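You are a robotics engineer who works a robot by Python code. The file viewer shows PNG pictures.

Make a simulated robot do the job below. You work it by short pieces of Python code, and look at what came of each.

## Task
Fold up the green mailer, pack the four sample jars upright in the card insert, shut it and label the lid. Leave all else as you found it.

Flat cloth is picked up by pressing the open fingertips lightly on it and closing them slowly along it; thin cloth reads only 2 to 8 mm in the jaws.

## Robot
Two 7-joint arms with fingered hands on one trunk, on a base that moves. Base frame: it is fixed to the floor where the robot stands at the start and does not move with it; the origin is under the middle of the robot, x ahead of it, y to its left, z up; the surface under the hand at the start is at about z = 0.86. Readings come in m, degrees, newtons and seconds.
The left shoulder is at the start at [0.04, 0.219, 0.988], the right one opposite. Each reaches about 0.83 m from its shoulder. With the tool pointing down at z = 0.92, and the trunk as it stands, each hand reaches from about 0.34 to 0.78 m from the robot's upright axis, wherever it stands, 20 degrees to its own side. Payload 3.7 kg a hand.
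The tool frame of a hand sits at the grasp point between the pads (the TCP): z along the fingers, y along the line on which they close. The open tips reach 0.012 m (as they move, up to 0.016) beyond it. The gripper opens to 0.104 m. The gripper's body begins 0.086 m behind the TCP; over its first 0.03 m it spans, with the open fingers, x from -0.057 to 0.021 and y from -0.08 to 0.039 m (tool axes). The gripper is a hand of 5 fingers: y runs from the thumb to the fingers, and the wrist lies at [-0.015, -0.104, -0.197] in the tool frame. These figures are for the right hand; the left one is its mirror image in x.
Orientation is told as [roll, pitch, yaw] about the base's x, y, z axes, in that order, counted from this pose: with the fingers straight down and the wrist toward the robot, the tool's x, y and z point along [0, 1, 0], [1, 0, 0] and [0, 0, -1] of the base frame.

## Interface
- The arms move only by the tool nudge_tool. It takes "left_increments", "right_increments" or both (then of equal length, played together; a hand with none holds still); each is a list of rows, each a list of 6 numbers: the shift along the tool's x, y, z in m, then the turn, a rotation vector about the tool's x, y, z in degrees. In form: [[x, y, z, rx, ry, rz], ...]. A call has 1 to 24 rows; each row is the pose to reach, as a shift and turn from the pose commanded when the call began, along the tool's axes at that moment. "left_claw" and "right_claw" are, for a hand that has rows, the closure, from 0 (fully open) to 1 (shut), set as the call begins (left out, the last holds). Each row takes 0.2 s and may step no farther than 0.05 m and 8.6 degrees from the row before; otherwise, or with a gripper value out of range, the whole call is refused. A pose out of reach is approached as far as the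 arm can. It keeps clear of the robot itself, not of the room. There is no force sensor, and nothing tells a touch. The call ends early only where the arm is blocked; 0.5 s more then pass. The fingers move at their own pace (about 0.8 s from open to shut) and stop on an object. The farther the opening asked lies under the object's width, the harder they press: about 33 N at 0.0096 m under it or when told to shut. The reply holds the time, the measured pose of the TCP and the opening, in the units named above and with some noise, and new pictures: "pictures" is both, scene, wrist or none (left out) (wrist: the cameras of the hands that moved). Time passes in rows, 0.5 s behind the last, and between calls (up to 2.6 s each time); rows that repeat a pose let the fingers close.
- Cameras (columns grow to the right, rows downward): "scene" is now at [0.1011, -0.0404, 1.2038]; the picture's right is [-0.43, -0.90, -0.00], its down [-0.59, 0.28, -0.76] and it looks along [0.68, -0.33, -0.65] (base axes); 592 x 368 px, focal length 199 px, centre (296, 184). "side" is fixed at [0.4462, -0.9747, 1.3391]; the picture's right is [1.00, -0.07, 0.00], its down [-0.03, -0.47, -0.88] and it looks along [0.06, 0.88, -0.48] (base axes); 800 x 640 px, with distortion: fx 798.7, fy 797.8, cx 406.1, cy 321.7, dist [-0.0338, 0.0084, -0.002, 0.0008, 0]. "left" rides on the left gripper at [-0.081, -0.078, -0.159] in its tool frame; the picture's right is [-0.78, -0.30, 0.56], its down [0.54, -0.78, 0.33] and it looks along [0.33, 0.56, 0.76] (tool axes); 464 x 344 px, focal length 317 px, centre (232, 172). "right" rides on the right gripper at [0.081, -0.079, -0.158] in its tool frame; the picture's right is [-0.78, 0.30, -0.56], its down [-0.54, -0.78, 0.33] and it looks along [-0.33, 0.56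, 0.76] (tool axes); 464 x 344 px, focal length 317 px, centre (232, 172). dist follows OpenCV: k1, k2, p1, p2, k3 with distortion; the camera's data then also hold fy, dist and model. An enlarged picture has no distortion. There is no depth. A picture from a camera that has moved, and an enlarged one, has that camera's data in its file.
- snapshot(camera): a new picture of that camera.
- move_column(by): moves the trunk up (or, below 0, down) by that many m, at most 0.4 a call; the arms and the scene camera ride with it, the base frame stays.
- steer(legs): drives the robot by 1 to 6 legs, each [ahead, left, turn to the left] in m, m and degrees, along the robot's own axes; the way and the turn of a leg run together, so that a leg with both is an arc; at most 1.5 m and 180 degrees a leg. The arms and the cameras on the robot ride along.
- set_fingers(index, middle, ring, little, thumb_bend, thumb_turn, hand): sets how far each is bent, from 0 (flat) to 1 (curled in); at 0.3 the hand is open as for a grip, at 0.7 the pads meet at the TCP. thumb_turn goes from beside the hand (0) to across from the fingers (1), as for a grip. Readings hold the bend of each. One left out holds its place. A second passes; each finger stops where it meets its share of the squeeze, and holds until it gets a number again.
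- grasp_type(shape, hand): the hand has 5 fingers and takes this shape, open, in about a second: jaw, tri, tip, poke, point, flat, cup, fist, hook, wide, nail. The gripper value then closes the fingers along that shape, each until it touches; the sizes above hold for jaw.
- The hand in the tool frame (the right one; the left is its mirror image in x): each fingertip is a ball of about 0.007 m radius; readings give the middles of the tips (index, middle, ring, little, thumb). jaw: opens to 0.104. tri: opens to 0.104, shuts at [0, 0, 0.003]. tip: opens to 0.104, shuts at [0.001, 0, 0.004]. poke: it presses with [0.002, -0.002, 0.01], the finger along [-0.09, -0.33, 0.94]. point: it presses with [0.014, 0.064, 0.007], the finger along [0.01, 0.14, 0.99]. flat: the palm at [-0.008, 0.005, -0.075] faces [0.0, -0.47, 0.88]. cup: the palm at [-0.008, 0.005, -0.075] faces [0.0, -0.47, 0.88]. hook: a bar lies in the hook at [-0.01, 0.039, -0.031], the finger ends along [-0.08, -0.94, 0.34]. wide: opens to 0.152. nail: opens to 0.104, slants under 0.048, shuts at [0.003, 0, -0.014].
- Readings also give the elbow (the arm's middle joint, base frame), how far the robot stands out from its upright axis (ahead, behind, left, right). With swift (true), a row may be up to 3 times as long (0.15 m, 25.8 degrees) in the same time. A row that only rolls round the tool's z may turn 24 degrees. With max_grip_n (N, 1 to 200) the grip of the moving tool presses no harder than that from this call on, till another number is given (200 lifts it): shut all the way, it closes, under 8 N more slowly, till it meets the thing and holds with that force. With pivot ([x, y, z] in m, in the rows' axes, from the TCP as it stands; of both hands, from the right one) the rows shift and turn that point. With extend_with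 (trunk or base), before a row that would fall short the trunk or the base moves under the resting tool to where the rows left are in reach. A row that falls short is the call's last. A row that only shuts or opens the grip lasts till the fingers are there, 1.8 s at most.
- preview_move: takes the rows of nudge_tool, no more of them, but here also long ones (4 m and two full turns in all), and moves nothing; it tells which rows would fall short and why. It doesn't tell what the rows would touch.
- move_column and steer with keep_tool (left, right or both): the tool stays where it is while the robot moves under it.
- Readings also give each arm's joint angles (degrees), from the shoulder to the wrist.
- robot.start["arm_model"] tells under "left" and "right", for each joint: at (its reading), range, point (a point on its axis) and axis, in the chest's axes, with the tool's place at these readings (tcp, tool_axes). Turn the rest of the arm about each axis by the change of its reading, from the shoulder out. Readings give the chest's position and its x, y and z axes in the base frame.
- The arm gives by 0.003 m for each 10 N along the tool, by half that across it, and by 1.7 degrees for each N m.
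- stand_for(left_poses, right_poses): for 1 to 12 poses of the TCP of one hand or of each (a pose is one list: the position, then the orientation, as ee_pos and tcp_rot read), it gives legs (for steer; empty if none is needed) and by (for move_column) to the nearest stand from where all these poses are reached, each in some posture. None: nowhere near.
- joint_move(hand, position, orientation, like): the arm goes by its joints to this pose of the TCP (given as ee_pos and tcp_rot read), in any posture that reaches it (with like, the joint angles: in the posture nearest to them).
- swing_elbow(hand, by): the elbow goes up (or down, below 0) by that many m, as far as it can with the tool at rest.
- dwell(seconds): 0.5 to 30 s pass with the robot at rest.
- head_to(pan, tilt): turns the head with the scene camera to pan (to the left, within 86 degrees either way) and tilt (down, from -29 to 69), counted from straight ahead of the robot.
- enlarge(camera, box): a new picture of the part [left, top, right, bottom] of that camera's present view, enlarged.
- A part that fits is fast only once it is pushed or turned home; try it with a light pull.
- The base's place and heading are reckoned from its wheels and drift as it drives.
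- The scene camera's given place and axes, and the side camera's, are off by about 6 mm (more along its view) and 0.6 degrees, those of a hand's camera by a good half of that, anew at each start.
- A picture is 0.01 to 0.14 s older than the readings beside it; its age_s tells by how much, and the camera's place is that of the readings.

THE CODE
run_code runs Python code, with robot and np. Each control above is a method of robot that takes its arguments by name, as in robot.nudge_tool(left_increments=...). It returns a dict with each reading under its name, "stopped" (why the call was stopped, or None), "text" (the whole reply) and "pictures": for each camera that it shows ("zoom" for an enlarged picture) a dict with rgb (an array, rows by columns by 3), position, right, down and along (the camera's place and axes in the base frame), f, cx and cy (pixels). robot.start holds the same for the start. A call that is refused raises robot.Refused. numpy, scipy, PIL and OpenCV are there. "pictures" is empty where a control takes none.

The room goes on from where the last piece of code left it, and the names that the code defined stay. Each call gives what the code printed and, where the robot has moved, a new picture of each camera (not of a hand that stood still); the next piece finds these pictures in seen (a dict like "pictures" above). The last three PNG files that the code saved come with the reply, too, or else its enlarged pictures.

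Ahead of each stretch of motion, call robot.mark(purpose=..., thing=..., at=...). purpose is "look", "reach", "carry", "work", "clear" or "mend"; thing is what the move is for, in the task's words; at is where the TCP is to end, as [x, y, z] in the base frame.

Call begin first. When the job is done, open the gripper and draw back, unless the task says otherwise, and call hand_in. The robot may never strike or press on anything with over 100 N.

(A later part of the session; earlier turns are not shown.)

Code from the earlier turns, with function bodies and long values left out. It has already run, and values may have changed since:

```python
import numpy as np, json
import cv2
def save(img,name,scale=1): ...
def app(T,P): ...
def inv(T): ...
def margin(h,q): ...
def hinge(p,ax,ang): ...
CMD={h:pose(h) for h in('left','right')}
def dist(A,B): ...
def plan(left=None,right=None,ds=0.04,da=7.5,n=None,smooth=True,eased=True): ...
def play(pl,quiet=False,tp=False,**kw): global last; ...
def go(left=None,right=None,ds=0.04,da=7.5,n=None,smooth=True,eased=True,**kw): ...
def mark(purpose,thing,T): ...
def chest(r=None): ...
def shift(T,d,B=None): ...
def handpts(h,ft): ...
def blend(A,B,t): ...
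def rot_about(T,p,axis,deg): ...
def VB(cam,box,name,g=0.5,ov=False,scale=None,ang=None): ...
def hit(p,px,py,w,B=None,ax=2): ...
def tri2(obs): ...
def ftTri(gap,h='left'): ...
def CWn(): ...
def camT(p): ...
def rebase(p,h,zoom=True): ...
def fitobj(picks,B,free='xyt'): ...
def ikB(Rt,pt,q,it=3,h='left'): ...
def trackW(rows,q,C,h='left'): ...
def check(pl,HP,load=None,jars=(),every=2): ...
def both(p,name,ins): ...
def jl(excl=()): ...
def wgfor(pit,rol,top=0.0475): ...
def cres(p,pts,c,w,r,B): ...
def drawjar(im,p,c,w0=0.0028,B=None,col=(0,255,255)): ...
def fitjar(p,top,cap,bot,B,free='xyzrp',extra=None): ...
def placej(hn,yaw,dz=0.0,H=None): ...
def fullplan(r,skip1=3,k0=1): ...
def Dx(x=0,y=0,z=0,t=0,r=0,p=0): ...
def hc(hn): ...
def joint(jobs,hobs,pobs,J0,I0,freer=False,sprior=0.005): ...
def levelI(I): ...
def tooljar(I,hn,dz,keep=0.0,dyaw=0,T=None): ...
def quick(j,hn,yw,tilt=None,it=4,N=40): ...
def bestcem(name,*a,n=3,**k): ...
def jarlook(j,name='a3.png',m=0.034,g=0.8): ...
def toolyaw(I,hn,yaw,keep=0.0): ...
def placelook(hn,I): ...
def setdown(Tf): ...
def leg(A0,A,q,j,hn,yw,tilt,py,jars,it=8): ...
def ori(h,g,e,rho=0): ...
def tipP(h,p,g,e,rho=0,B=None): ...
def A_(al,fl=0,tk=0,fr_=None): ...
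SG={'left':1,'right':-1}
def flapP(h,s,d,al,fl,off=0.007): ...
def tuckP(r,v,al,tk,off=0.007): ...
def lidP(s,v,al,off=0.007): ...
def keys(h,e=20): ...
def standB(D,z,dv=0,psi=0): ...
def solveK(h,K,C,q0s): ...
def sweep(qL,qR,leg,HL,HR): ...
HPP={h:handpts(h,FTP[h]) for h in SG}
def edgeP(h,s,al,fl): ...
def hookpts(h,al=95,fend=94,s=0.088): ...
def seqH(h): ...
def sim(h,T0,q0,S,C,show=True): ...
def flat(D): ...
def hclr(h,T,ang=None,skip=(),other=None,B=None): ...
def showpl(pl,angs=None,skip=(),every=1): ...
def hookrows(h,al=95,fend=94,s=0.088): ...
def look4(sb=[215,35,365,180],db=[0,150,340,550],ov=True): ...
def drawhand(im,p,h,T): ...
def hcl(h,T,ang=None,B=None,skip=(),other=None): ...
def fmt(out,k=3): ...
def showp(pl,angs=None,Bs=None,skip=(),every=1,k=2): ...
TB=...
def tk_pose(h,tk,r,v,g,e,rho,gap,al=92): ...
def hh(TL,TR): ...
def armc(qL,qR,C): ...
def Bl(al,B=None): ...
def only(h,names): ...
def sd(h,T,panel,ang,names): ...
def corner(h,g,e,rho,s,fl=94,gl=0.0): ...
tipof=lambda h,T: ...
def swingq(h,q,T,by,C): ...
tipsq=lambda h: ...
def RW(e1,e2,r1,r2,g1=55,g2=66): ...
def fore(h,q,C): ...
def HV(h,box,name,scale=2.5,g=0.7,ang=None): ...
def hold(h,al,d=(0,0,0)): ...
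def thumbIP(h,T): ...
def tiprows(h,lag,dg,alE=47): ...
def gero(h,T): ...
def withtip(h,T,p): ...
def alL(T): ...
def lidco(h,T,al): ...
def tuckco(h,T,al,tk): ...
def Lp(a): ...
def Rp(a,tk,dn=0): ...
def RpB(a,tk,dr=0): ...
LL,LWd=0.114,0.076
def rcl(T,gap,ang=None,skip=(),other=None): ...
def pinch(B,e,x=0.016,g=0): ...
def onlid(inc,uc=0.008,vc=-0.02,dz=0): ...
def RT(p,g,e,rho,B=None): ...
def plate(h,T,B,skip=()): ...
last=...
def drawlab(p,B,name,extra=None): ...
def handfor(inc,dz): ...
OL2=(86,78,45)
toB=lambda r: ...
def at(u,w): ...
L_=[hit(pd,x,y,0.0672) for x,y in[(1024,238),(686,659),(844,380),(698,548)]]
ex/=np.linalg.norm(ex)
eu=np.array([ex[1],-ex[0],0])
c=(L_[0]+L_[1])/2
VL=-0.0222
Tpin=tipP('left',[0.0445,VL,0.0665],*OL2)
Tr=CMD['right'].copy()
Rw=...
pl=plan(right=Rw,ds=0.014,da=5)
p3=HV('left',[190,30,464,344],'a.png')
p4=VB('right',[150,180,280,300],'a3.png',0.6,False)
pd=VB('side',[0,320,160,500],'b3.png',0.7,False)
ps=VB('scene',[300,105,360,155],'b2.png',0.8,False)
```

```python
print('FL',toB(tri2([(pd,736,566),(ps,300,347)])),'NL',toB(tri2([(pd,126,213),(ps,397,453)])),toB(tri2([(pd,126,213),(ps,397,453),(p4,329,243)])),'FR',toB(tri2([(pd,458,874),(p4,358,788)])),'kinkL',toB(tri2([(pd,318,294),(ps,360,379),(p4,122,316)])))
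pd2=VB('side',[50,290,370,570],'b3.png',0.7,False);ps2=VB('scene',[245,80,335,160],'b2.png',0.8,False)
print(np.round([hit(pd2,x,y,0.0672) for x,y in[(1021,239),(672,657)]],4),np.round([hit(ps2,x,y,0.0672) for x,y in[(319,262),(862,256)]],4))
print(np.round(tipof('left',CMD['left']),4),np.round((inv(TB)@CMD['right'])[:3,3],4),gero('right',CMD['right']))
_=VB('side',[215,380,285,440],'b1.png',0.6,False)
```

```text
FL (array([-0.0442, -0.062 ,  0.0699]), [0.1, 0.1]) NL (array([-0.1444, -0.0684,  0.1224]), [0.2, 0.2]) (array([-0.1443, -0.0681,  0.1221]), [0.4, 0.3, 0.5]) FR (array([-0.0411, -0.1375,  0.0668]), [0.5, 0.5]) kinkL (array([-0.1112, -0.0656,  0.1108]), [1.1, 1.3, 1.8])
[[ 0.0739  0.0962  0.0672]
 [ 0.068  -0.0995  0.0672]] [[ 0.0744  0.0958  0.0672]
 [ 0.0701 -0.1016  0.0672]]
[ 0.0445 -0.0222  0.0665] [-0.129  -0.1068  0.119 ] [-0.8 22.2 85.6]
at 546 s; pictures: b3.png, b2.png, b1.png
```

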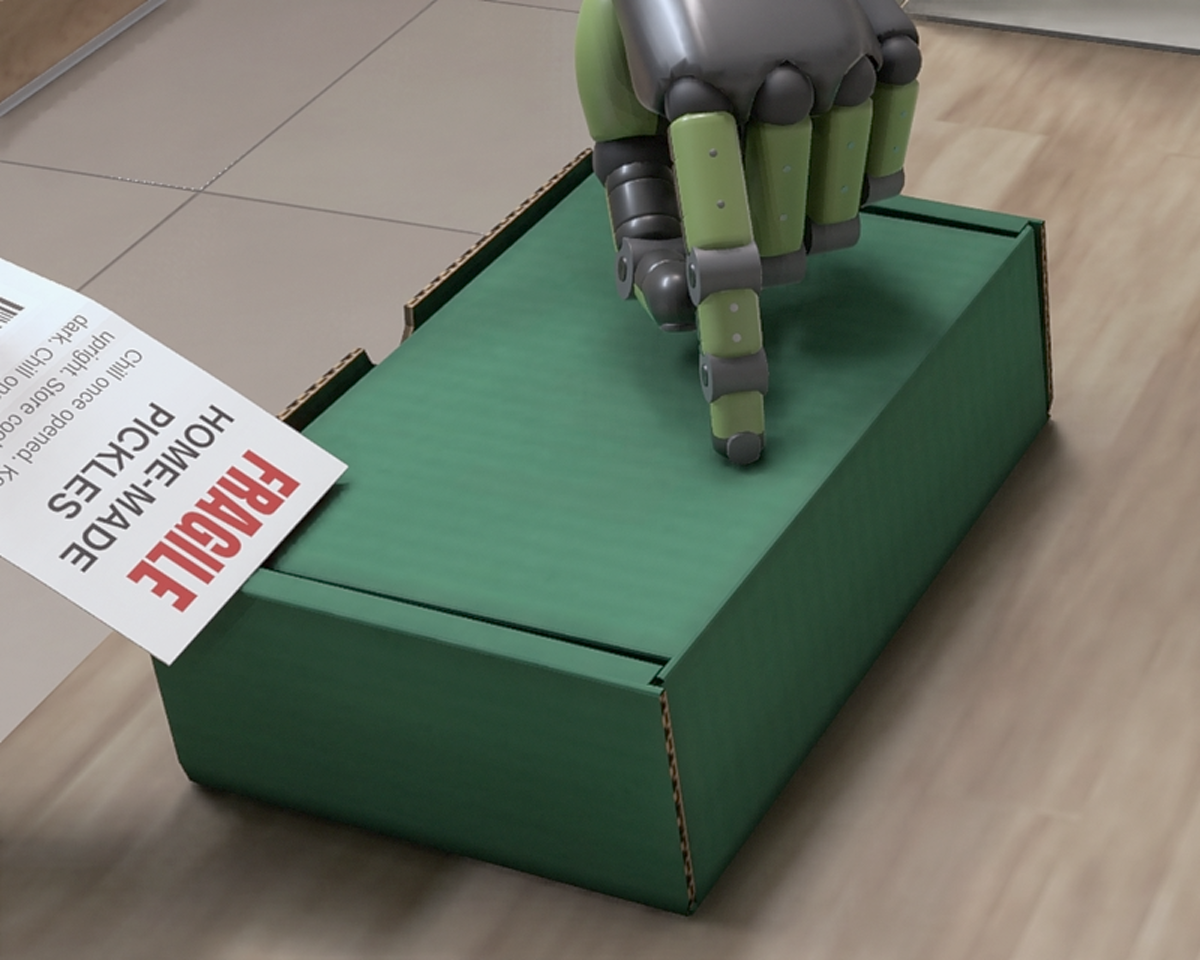

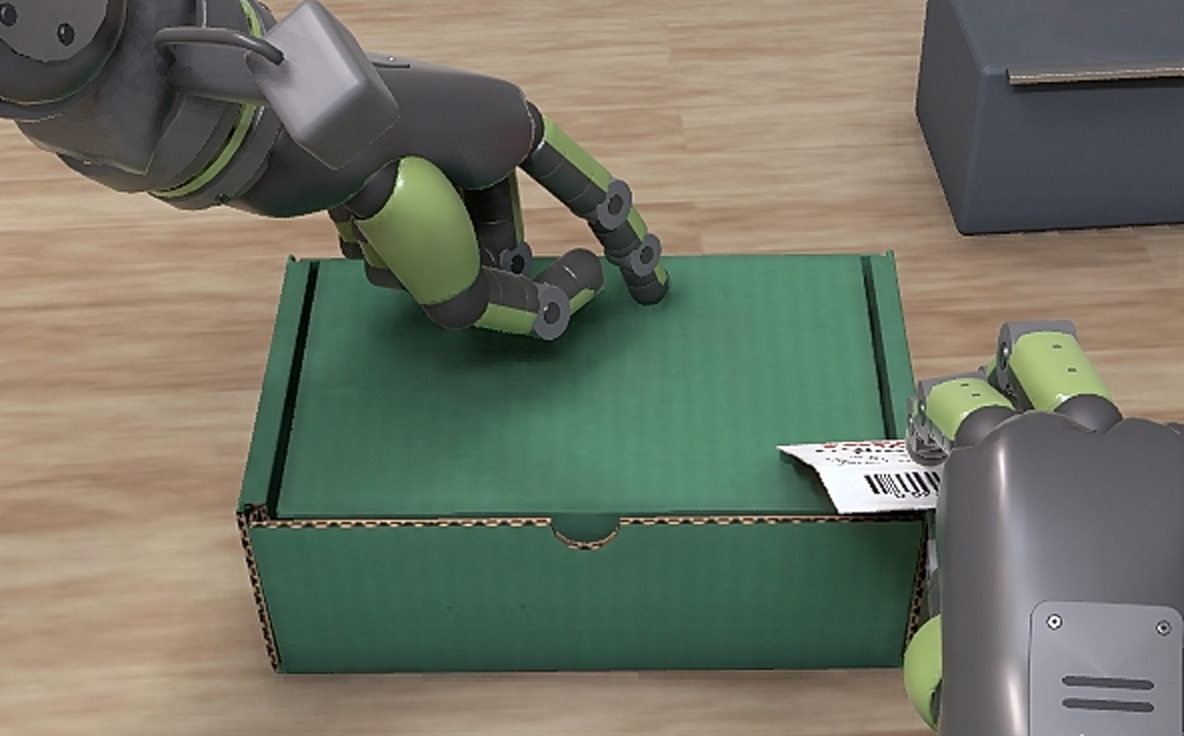

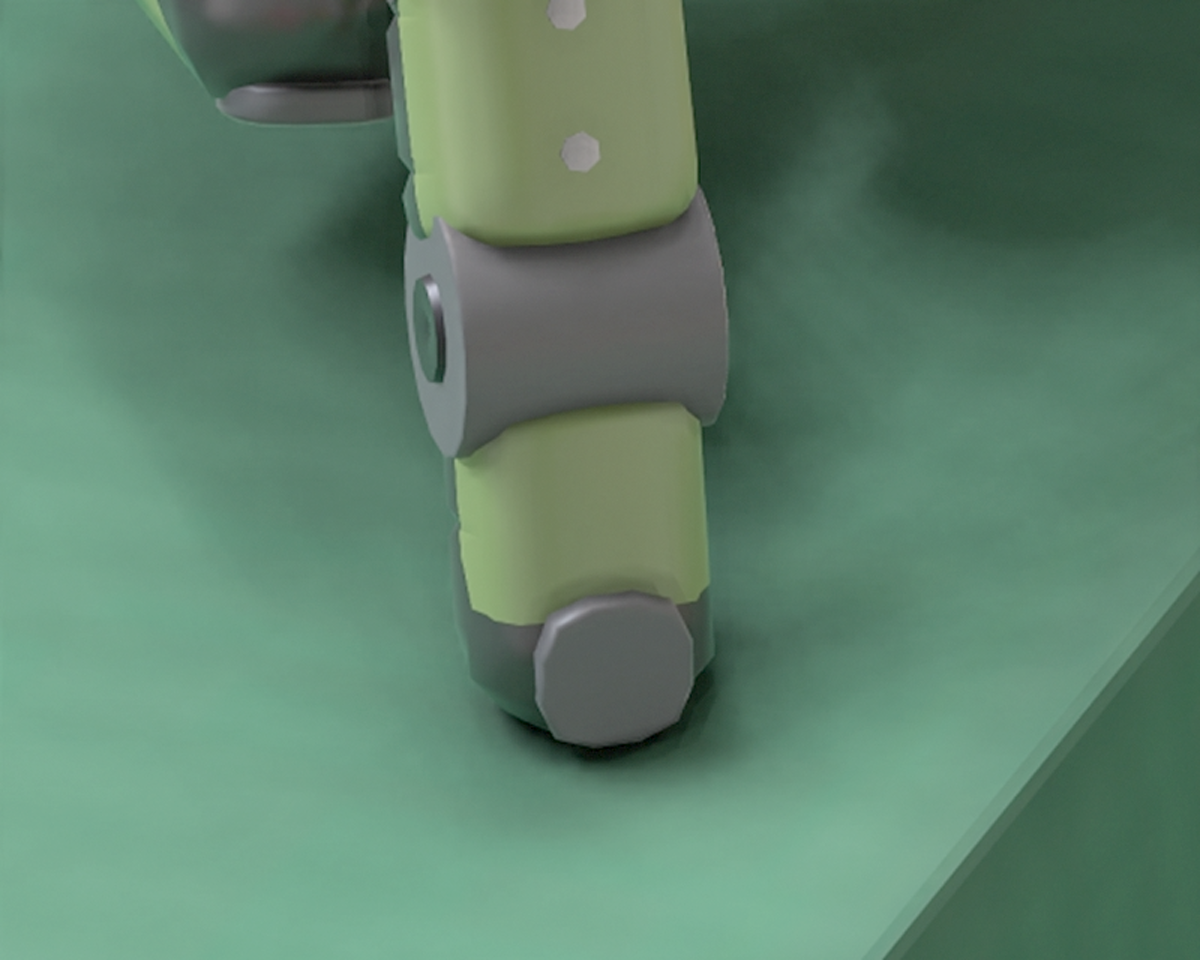

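```python
Tr=CMD['right'].copy();fe=np.array([-0.0427,-0.0998,0.0684])
T1=rot_about(rot_about(Tr,fe,(0,0,1),-4.2),fe,(1,0,0),-1.5)
d=np.array([0.055,-0.024+0.003,0.0765])-fe;T1=shift(T1,d);print(np.round((inv(TB)@T1)[:3,3],4),gero('right',T1))
Rw=[shift(blend(Tr,T1,0.15),[0.003,0,0.008]),shift(blend(Tr,T1,0.6),[0,0,0.008]),T1]
OL3=(86,73,45)
Lw=[tipP('left',[0.0445,-0.016,0.088],*OL2),tipP('left',[0.046,0.005,0.108],*OL2),tipP('left',[0.042,0.008,0.118],86,76,45)]
pl=plan(left=Lw,right=Rw,ds=0.013,da=4);N=len(pl['right']);svR=HPP['right'];HPP['right']=handpts('right',ftTri(0.007,'right'));ok=True
Bl0=np.eye(4);Bl0[:3,3]=fe+[-LL/2,0,0];Bl0=inv(Tr)@TB@hinge(fe,(0,1,0),31)@Bl0
for i in range(N):
    Tq=pl['right'][i];cl=hcl('left',pl['left'][i],None,None,(),('right',Tq));cl['lab']=plate('left',pl['left'][i],Tq@Bl0);cr=hcl('right',Tq)
    ok&=(i<2 or min(x[0] for x in cl.values())>0.005) and min(x[0] for x in cr.values())>0.004
    if i%2==0 or i==N-1: print(i,np.round((inv(TB)@Tq)[:3,3],4),fmt(cr,2),'|',fmt(cl,3))
HPP['right']=svR;print(ok)
if ok:
    mark('mend','label',T1);play(pl)
    p4=HV('right',[60,100,360,344],'a3.png');save(cv2.resize(p4['rgb'],None,fx=2.5,fy=2.5,interpolation=cv2.INTER_CUBIC),'a3.png');ps=VB('scene',[245,80,335,160],'b2.png',0.8,False);pd=VB('side',[50,290,370,570],'b3.png',0.7,False)
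```

```text
[-0.0316 -0.0203  0.1271] [-5.6 22.1 87.2]
0 [-0.1248 -0.1039  0.1218] fw:thumb3+57 swR:thumb3+61 | lid:index3-6 jar:index3+18 bw:index3+25
2 [-0.1062 -0.0895  0.129 ] fw:thumb3+52 swR:thumb3+57 | lid:index3+6 bw:index3+28 jar:index3+29
4 [-0.0882 -0.0721  0.1311] fw:thumb3+47 lid:thumb3+51 | lid:index3+16 bw:index3+32 jar:index3+40
6 [-0.07   -0.0544  0.1319] lid:thumb3+46 fw:thumb3+47 | lid:index3+23 lab:index3+27 bw:index3+37
8 [-0.0514 -0.0376  0.1306] lid:thumb3+44 fw:thumb2+45 | lab:index3+21 lid:index3+31 bw:index3+42
10 [-0.0349 -0.0232  0.1278] lid:thumb2+41 tuck:thumb2+42 | lab:index3+21 lid:index3+41 HAND:thumb3+49
11 [-0.0316 -0.0203  0.1271] lid:thumb2+40 fw:thumb1+42 | lab:index3+22 lid:index3+43 HAND:thumb3+45
True
t=549.3 stop=None chest z 1.102
 left [0.0026 0.0591 0.1079] rpy [-10.4  -9.6 -40. ] err(mm,deg) [-1.8  0.8  2.8] [-0.1  0.4  0. ] gap 0.0000 point q [ 73.  24. -49.  70.  74. -69.  -2.] elb [-0.3   0.33  0.17]
 right [-0.0351 -0.0181  0.1281] rpy [  7.3 -67.7 -13.1] err(mm,deg) [-3.5  2.3  1. ] [ 0.1 -0.   0.3] gap 0.0069 tri q [ 52.  13. -70. 100. -49. -79.  82.] elb [-0.35 -0.28  0.05]
at 549 s; pictures: scene, right, left, side, a3.png, b2.png, b3.png
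```

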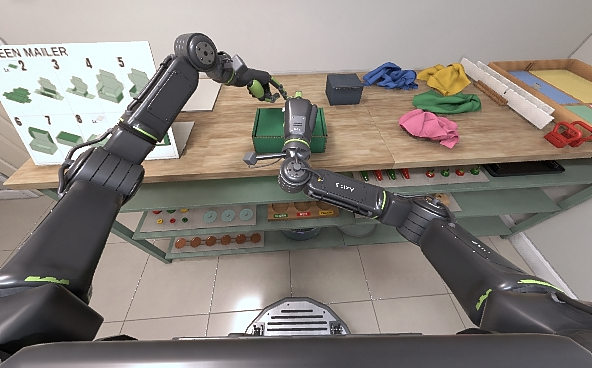

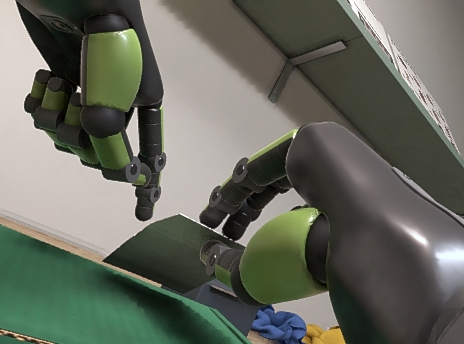

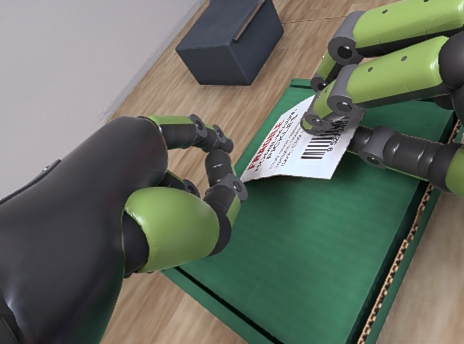

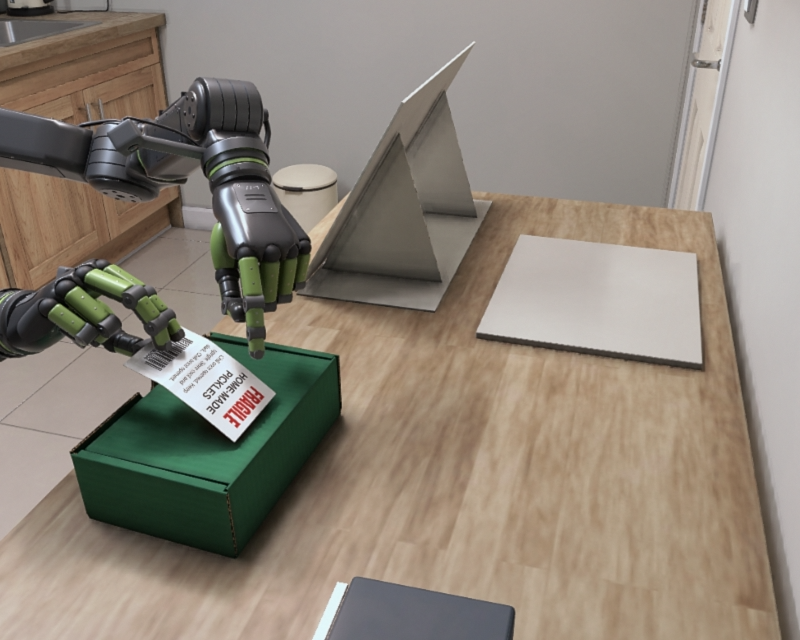

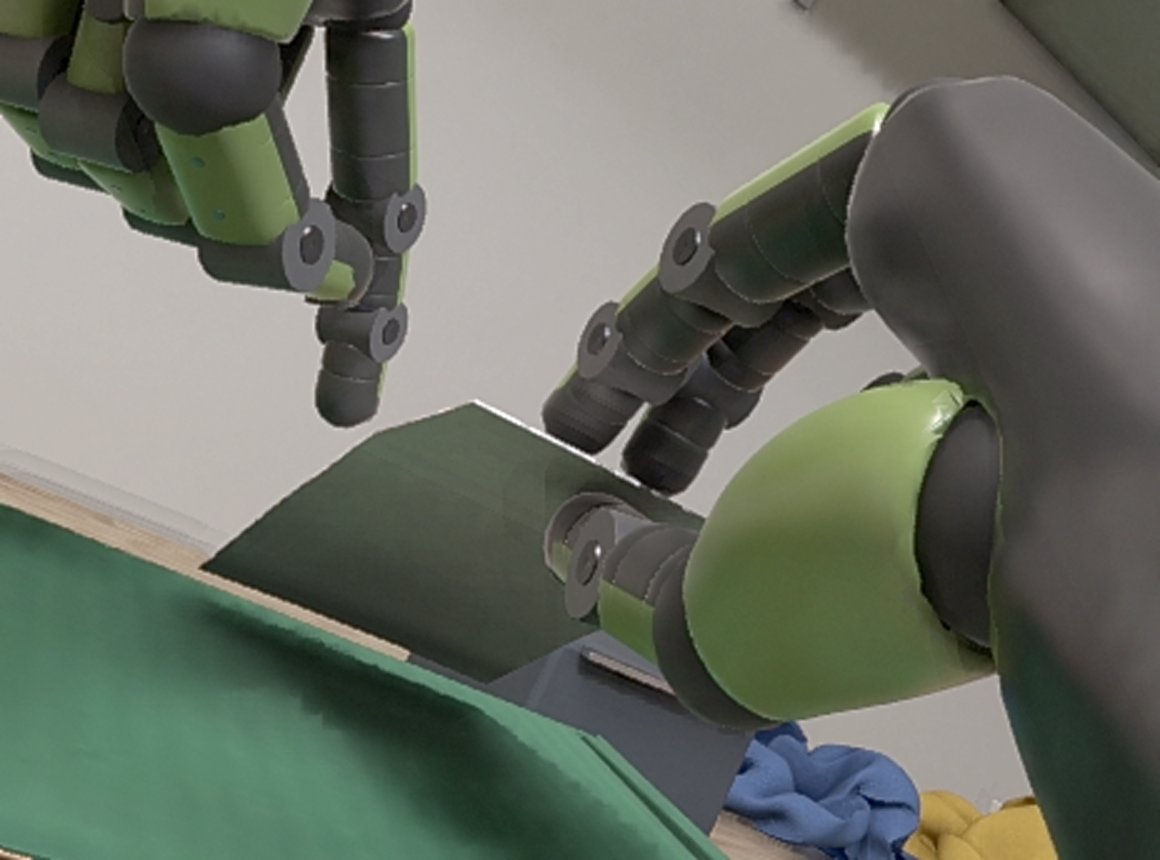

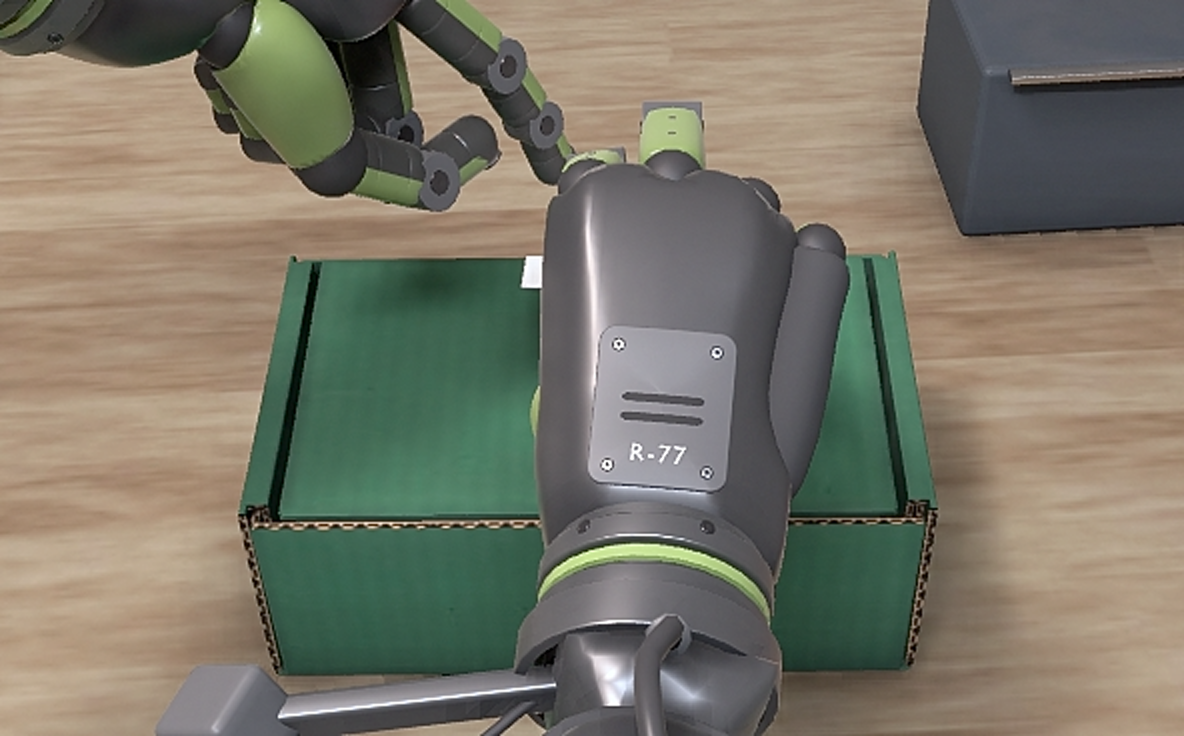

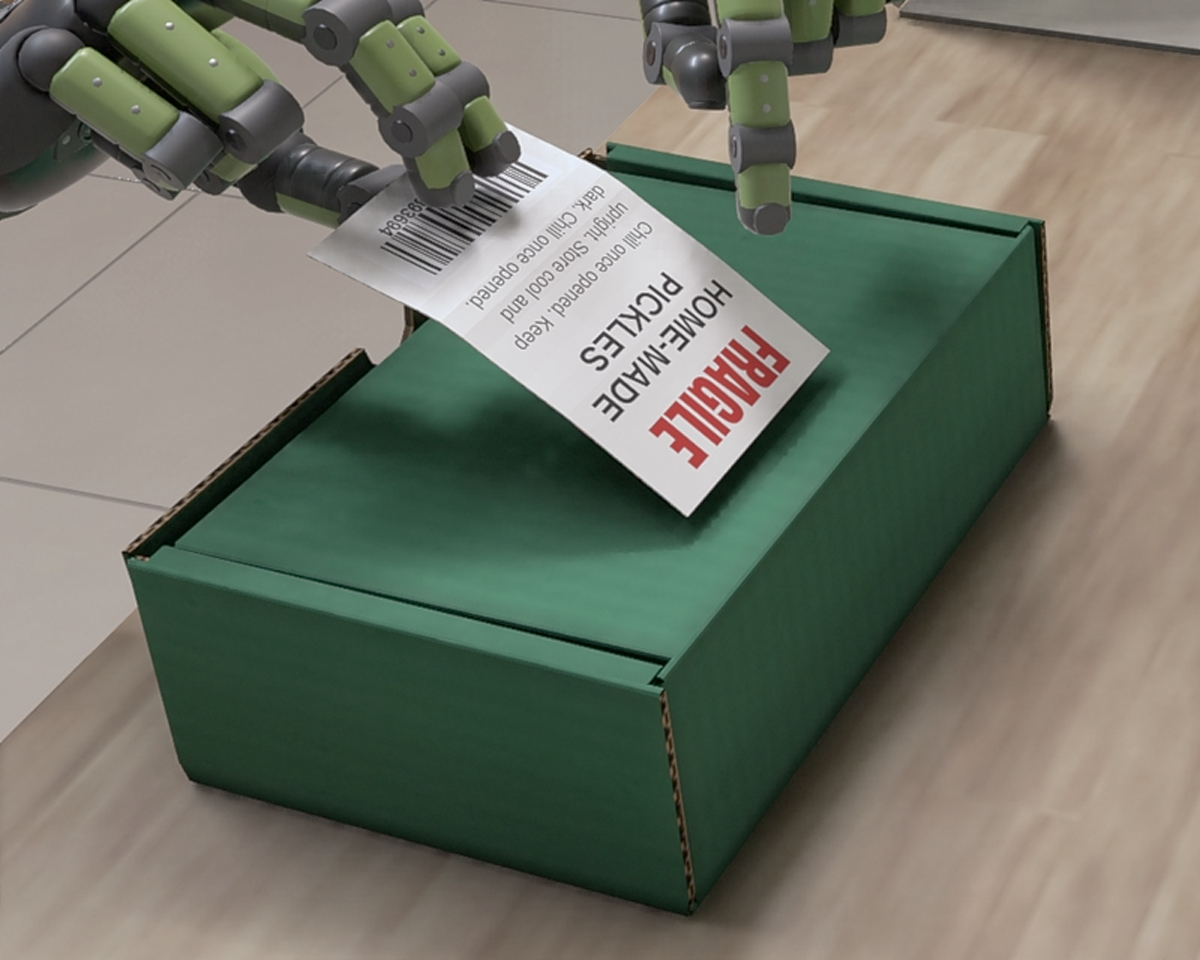

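```python
print('FL',toB(tri2([(pd,830,352),(p4,199,567)])),'FR',toB(tri2([(pd,688,517),(p4,487,682)])),'NL',toB(tri2([(ps,521,289),(p4,474,402)])))
svR=HPP['right'];HPP['right']=handpts('right',ftTri(0.007,'right'));Tq=shift(CMD['right'],[-0.009,0,-0.036])
def seglab(T):
    Pp,R_,N_=HPP['left'];L=app(inv(TB)@T,Pp);k=~np.isin(N_,['index3','index2'])
    us=np.linspace(0.054,-0.054,40);ws=0.067+np.interp(us,[-0.054,-0.020,0.016],[0.03,0.013,0]);d=9
    dv=np.maximum(0,abs(L[:,1]+0.024)-0.038);D=np.sqrt((L[:,0,None]-us)**2+(L[:,2,None]-ws)**2+dv[:,None]**2).min(1)-R_;D=np.where(k,D,9);return D.min(),N_[D.argmin()]
qs={h:np.array(last[h+'_joint angles']) for h in SG};C=chest();res=[]
for g in(80,95,110):
  for e in(58,63,68,73):
    for rho in(0,20,45,70):
      T=tipP('left',[0.03,-0.02,0.073],g,e,rho);c=hcl('left',T,None,None,['index3','index2'],('right',Tq));c['lab']=seglab(T);m=min(x[0] for x in c.values())
      if m<0.003: continue
      o=sim('left',CMD['left'],qs['left'],[('a',T)],C,False);Rb=(inv(TB)@T)[:3,:3];dn=Rb.T@[0,0,-1]
      res.append((round(np.degrees(np.arctan2(dn[1],dn[2]))),round(np.degrees(np.arcsin(dn[0]))),g,e,rho,'mg',round(o[0][2]),round(o[0][1][5]),round(dist(CMD['left'],T)[1]),fmt(c,3)))
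HPP['right']=svR
for r in sorted(res)[:24]: print(*r)
```

```text
FL (array([0.052 , 0.0149, 0.0736]), [1.6, 1.6]) FR (array([ 0.0505, -0.0601,  0.0737]), [1.2, 1.2]) NL (array([-0.043 ,  0.0172,  0.1276]), [1.0, 1.0])
-21 7 80 68 70 mg 42 -63 21 lid:thumb2+5 lab:thumb3+8 lfL:little2+19
-21 7 95 68 70 mg 13 -78 35 lid:thumb2+5 lab:thumb3+13 bw:little1+15
-21 7 110 68 70 mg 0 -84 49 lid:thumb2+5 bw:ring1+10 lab:thumb3+14
-16 6 80 73 70 mg 41 -65 20 lid:thumb2+10 lab:thumb3+11 jar:index3+21
-16 6 95 73 70 mg 16 -78 34 lid:thumb2+10 lab:thumb3+16 bw:ring1+21
-16 6 110 73 70 mg 0 -86 49 lid:thumb2+10 bw:ring1+15 lab:thumb3+17
-16 15 95 68 45 mg 43 -63 12 lid:ring1+7 lab:thumb3+9 lfL:little2+18
-16 15 110 68 45 mg 29 -76 25 lid:ring1+7 lab:thumb3+14 bw:little1+14
-12 12 95 73 45 mg 43 -65 9 lab:thumb3+11 lid:ring1+13 jar:index3+21
-12 12 110 73 45 mg 32 -76 24 lid:ring1+13 lab:thumb3+16 jar:index3+21
-10 25 110 63 20 mg 43 -66 15 lid:ring1+4 lab:thumb2+9 lfL:little2+16
-8 21 95 68 20 mg 46 -63 18 lab:thumb2+4 lid:ring1+10 HAND:thumb2+13
-8 21 110 68 20 mg 43 -67 11 lid:ring1+10 lab:thumb2+10 jar:index3+21
-6 16 95 73 20 mg 45 -67 17 lab:thumb2+6 HAND:thumb2+11 lid:ring1+15
-6 16 110 73 20 mg 43 -68 7 lab:thumb2+11 lid:ring1+15 jar:index3+21
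0 17 110 73 0 mg 43 -72 23 HAND:thumb2+8 lab:thumb2+11 lid:ring1+19
0 22 110 68 0 mg 44 -70 25 HAND:thumb2+11 lab:thumb2+11 lid:ring1+15
0 27 110 63 0 mg 44 -68 27 lid:ring1+10 lab:thumb2+10 HAND:thumb2+13
0 32 110 58 0 mg 45 -66 30 lid:little1+4 lab:thumb2+10 HAND:thumb2+15
at 549 s; pictures: none, as the robot has not moved
```

```python
T0=CMD['right'].copy();p0=(inv(TB)@T0)[:3,3]
def at(u,w): return shift(T0,[u-p0[0],-0.0012,w-p0[2]])
Rw=[at(-0.0288,0.1205),at(-0.0335,0.110),at(-0.0378,0.100),at(-0.0395,0.091)]
OL3=(82,70.5,64);VL=-0.0235
Lw=[tipP('left',[0.038,-0.008,0.108],84,73,54),tipP('left',[0.032,VL,0.088],*OL3)]
pl=plan(left=Lw,right=Rw,ds=0.007,da=4);N=len(pl['right']);svR=HPP['right'];HPP['right']=handpts('right',ftTri(0.007,'right'));ok=True
for i in range(N):
    Tq=pl['right'][i];pr_=(inv(TB)@Tq)[:3,3];inc=np.degrees(np.arctan2(pr_[2]-0.07,0.054-pr_[0]))
    cl=hcl('left',pl['left'][i],None,None,(),('right',Tq));cl['lab']=plate('left',pl['left'][i],onlid(inc+2,-0.003,-0.024,-0.001));cr=hcl('right',Tq)
    ok&=min(x[0] for x in cl.values())>0.003 and min(x[0] for x in cr.values())>0.003
    if i%2==0 or i==N-1: print(i,np.round(pr_,4),round(inc),fmt(cr,2),'|',fmt(cl,3))
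HPP['right']=svR;print(ok)
if ok:
    mark('mend','label',Rw[-1]);play(pl)
    ps=VB('scene',[245,80,335,160],'b2.png',0.8,False);pd=VB('side',[50,290,370,570],'b3.png',0.7,False)
```

```text
0 [-0.0302 -0.0209  0.125 ] 33 lid:thumb2+38 fw:thumb1+40 | lab:index3+26 lid:index3+42 HAND:thumb3+42
2 [-0.0304 -0.0215  0.1156] 28 lid:thumb2+29 fw:thumb1+30 | lab:index3+23 lid:index3+36 HAND:thumb3+37
4 [-0.0353 -0.0215  0.1063] 22 lid:thumb2+19 tuck:thumb2+21 | lab:index3+18 lid:index3+28 HAND:thumb3+35
6 [-0.0386 -0.0215  0.0966] 16 lid:thumb2+10 tuck:thumb2+11 | lab:index3+12 lid:index3+19 HAND:thumb3+34
8 [-0.0395 -0.0215  0.091 ] 13 lid:thumb2+4 tuck:thumb2+5 | lab:index3+7 lid:index3+13 HAND:thumb3+33
True
t=551.6 stop=None chest z 1.101
 left [0.0087 0.0337 0.0685] rpy [ -9.  -17.6 -54.6] err(mm,deg) [-0.8  0.8  1.1] [-0.2  0.1 -0. ] gap 0.0000 point q [ 68.  20. -44.  62.  84. -64. -28.] elb [-0.31  0.3   0.14]
 right [-0.0415 -0.0196  0.0929] rpy [  7.3 -67.7 -13.1] err(mm,deg) [-2.   1.9  1.9] [ 0.1 -0.   0.3] gap 0.0075 tri q [ 49.  14. -73.  98. -53. -79.  86.] elb [-0.37 -0.28  0.04]
at 552 s; pictures: scene, right, left, side, b2.png, b3.png
```

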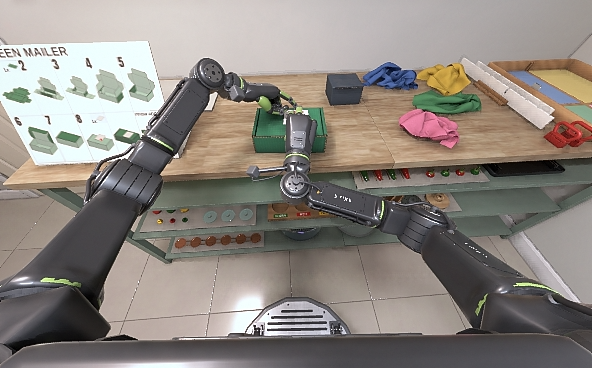

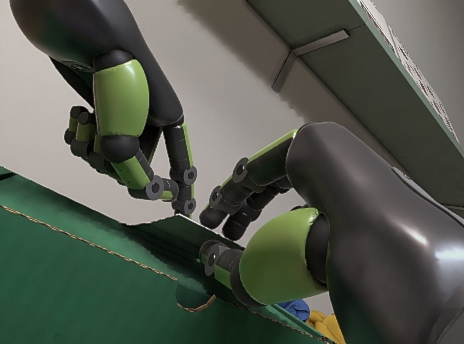

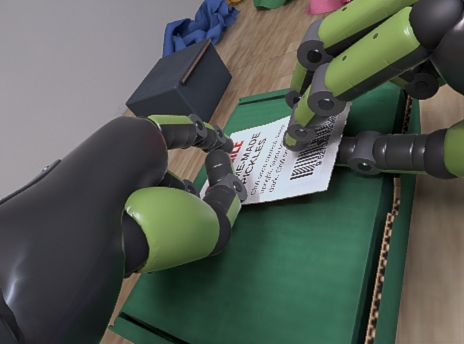

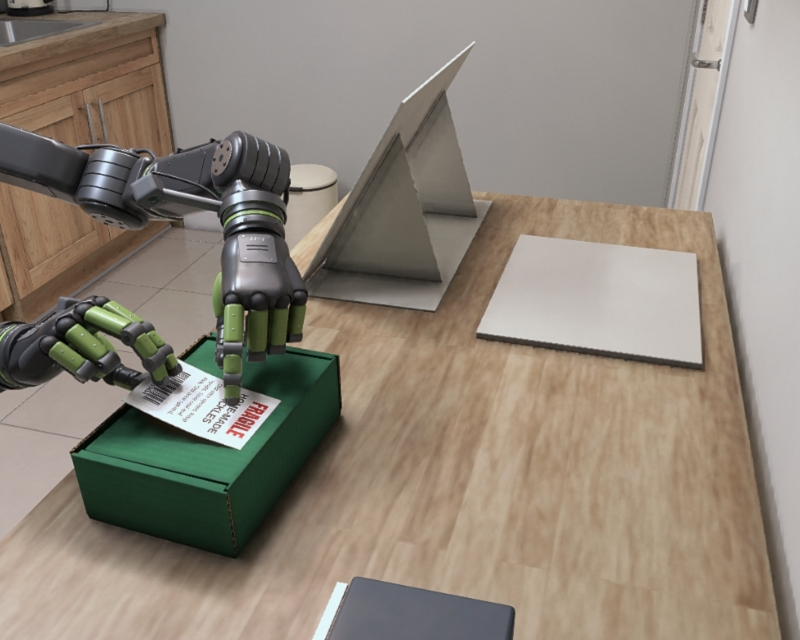

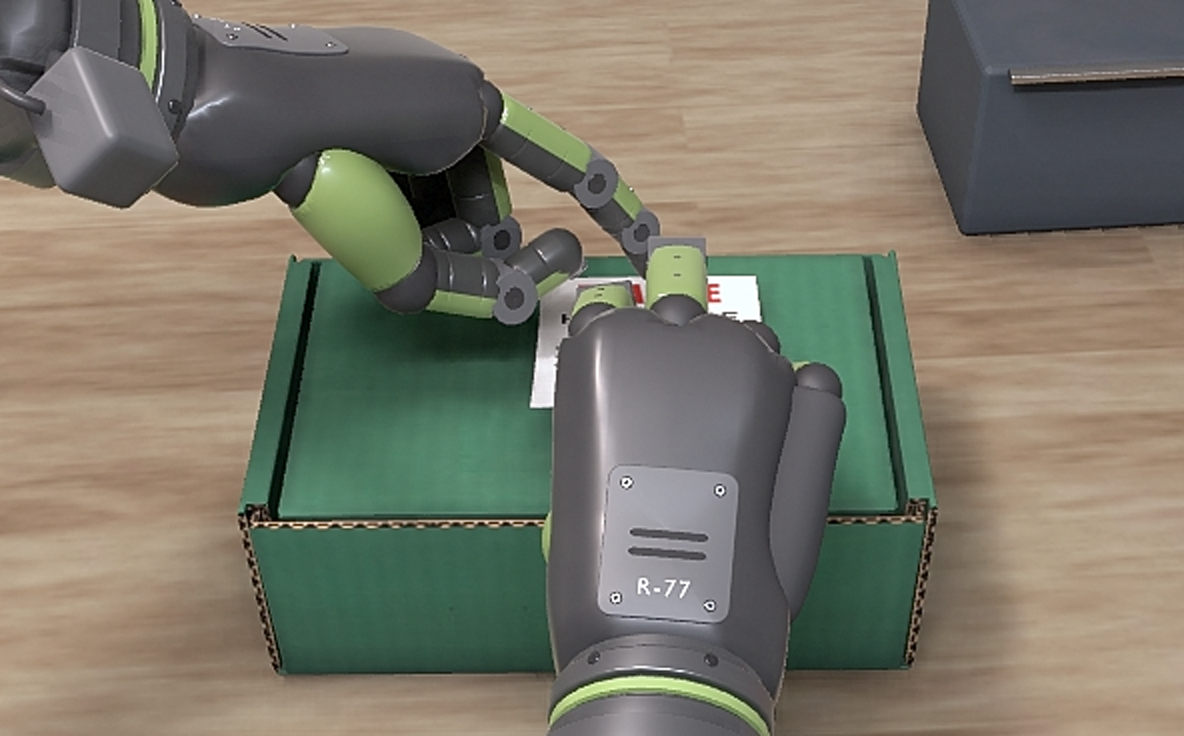

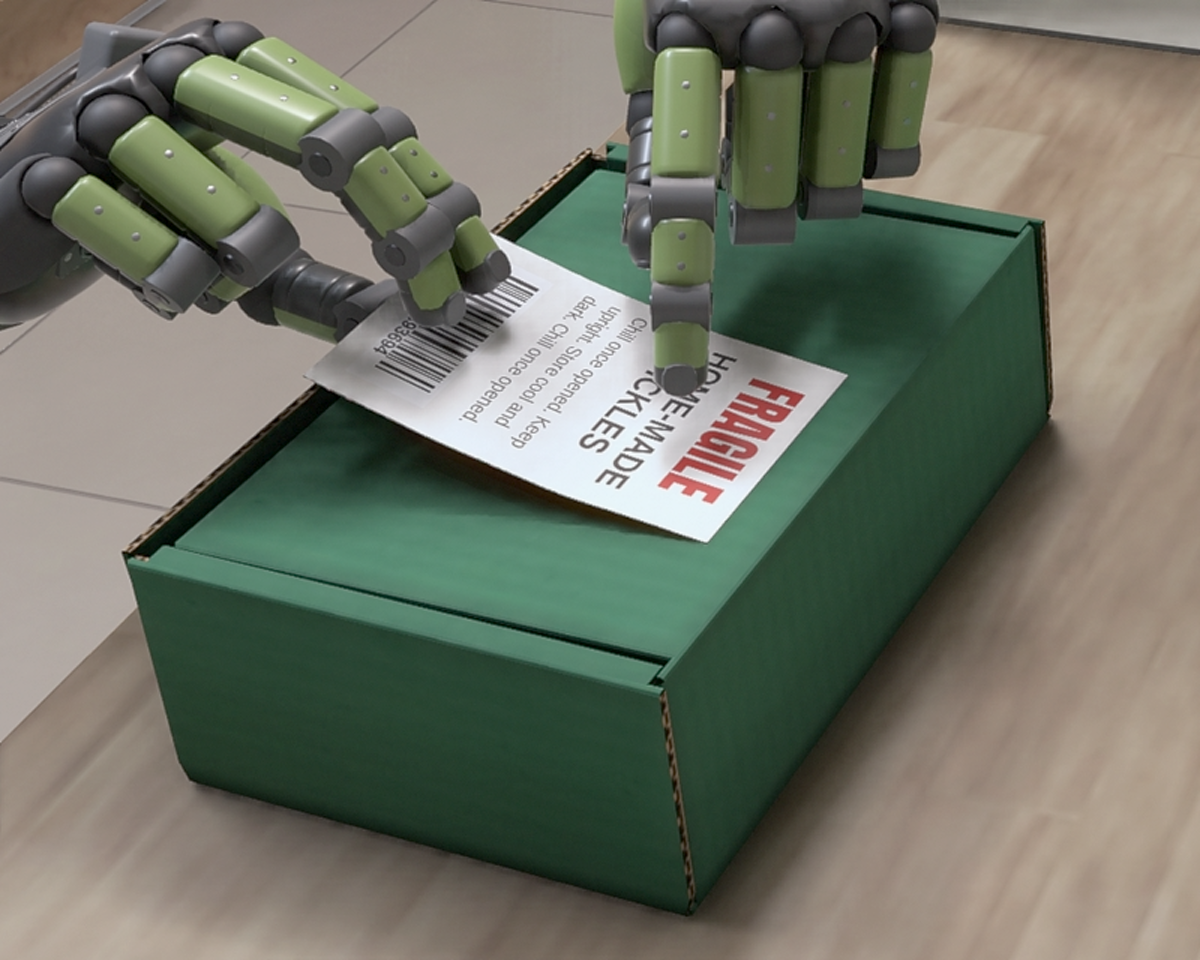

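```python
def margins(p,pts,w=0.0672):
    L_=[hit(p,x,y,w) for x,y in pts];ex=(L_[0]-L_[1]);ex/=np.linalg.norm(ex);eu=np.array([ex[1],-ex[0],0]);c=(L_[0]+L_[1])/2
    return [(round(float((X-c)@eu),4),round(float((X-c)@ex),4)) for X in L_[2:]]
m=margins(pd,[(1021,239),(672,657),(847,375),(709,542)]);print(m)
if abs(m[0][0]+0.017)<0.005 and abs((m[0][1]+m[1][1])/2+0.0215)<0.005:
    Tpin=tipP('left',[0.033,VL,0.0635],*OL3)
    mark('work','press the label on the lid',Tpin);go(left=[tipP('left',[0.033,VL,0.076],*OL3),Tpin],ds=0.006,tp=True)
    pd=VB('side',[100,320,320,480],'b1.png',0.7,False)
    Tr=CMD['right'].copy();mark('clear','label',shift(Tr,[-0.005,0,0]))
    play({'right':[shift(Tr,[-0.00125*i,0,0]) for i in range(1,5)]},tp=True)
    pd=VB('side',[100,320,320,480],'b3.png',0.7,False);p4=VB('right',[120,170,280,310],'a3.png',0.5,False)
```

```text
[(-0.0153, 0.0185), (-0.0136, -0.0574)]
t=553.3 stop=None chest z 1.102
 left [0.0094 0.0339 0.0481] rpy [ -9.  -18.7 -54.7] err(mm,deg) [-1.1  0.9  5.2] [-1.1 -0.6 -0.1] gap 0.0000 point q [ 65.  19. -44.  60.  84. -62. -30.] elb [-0.31  0.3   0.12]
    bend [0.27, 1.0, 1.0, 1.0, 0.98, 0.87] tips(tool) [[-0.0152, 0.065, -0.0009], [0.01, -0.0076, -0.057], [0.0248, -0.0101, -0.0631], [0.0367, -0.0098, -0.0673], [-0.0178, 0.0308, -0.0273]]
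    tips(box) [[0.0322, -0.0241, 0.072], [0.0104, 0.0649, 0.0975], [0.0211, 0.0768, 0.1002], [0.0309, 0.0844, 0.1025], [0.0098, 0.0101, 0.0861]]
 right [-0.0412 -0.02    0.0925] rpy [  7.3 -67.6 -12.9] err(mm,deg) [-1.7  1.6  1.5] [0.2 0.1 0.5] gap 0.0088 tri q [ 49.  14. -73.  98. -53. -79.  86.] elb [-0.37 -0.28  0.04]
    bend [0.68, 0.69, 1.0, 1.0, 0.66, 1.0] tips(tool) [[0.0089, 0.0091, 0.004], [-0.0076, 0.0102, 0.0029], [-0.0254, -0.0035, -0.0655], [-0.037, -0.0044, -0.0707], [-0.0021, -0.0115, 0.0014]]
    tips(box) [[-0.0332, -0.0122, 0.0998], [-0.0356, -0.0286, 0.1005], [-0.1057, -0.0396, 0.1128], [-0.112, -0.0506, 0.1134], [-0.0444, -0.0212, 0.0812]]
t=554.4 stop=None chest z 1.102
 left [0.0103 0.0324 0.0501] rpy [ -9.  -18.9 -54.8] err(mm,deg) [-0.1 -0.5  7.2] [-1.3 -0.7 -0.2] gap 0.0000 point q [ 65.  19. -44.  61.  84. -62. -31.] elb [-0.31  0.3   0.12]
    bend [0.28, 1.0, 1.0, 1.0, 0.98, 0.87] tips(tool) [[-0.0142, 0.0633, -0.0001], [0.01, -0.0076, -0.057], [0.0248, -0.0101, -0.0631], [0.0367, -0.0098, -0.0673], [-0.0178, 0.0308, -0.0273]]
    tips(box) [[0.0329, -0.024, 0.0728], [0.0113, 0.0636, 0.0994], [0.022, 0.0755, 0.1021], [0.0319, 0.083, 0.1044], [0.0107, 0.0088, 0.0882]]
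 right [-0.0457 -0.0204  0.0925] rpy [  7.2 -67.8 -12.9] err(mm,deg) [-1.2  1.2  1.5] [ 0.1 -0.1  0.4] gap 0.0069 tri q [ 48.  14. -73.  98. -53. -79.  86.] elb [-0.36 -0.28  0.04]
    bend [0.68, 0.69, 1.0, 1.0, 0.67, 1.0] tips(tool) [[0.0089, 0.0091, 0.004], [-0.0076, 0.0102, 0.0029], [-0.0254, -0.0035, -0.0655], [-0.037, -0.0044, -0.0707], [-0.0002, -0.0119, 0.0026]]
    tips(box) [[-0.0377, -0.0126, 0.0998], [-0.0401, -0.029, 0.1005], [-0.1102, -0.0399, 0.1126], [-0.1166, -0.0509, 0.1132], [-0.0477, -0.0198, 0.0805]]
at 554 s; pictures: scene, right, left, side, b1.png, b3.png, a3.png
```

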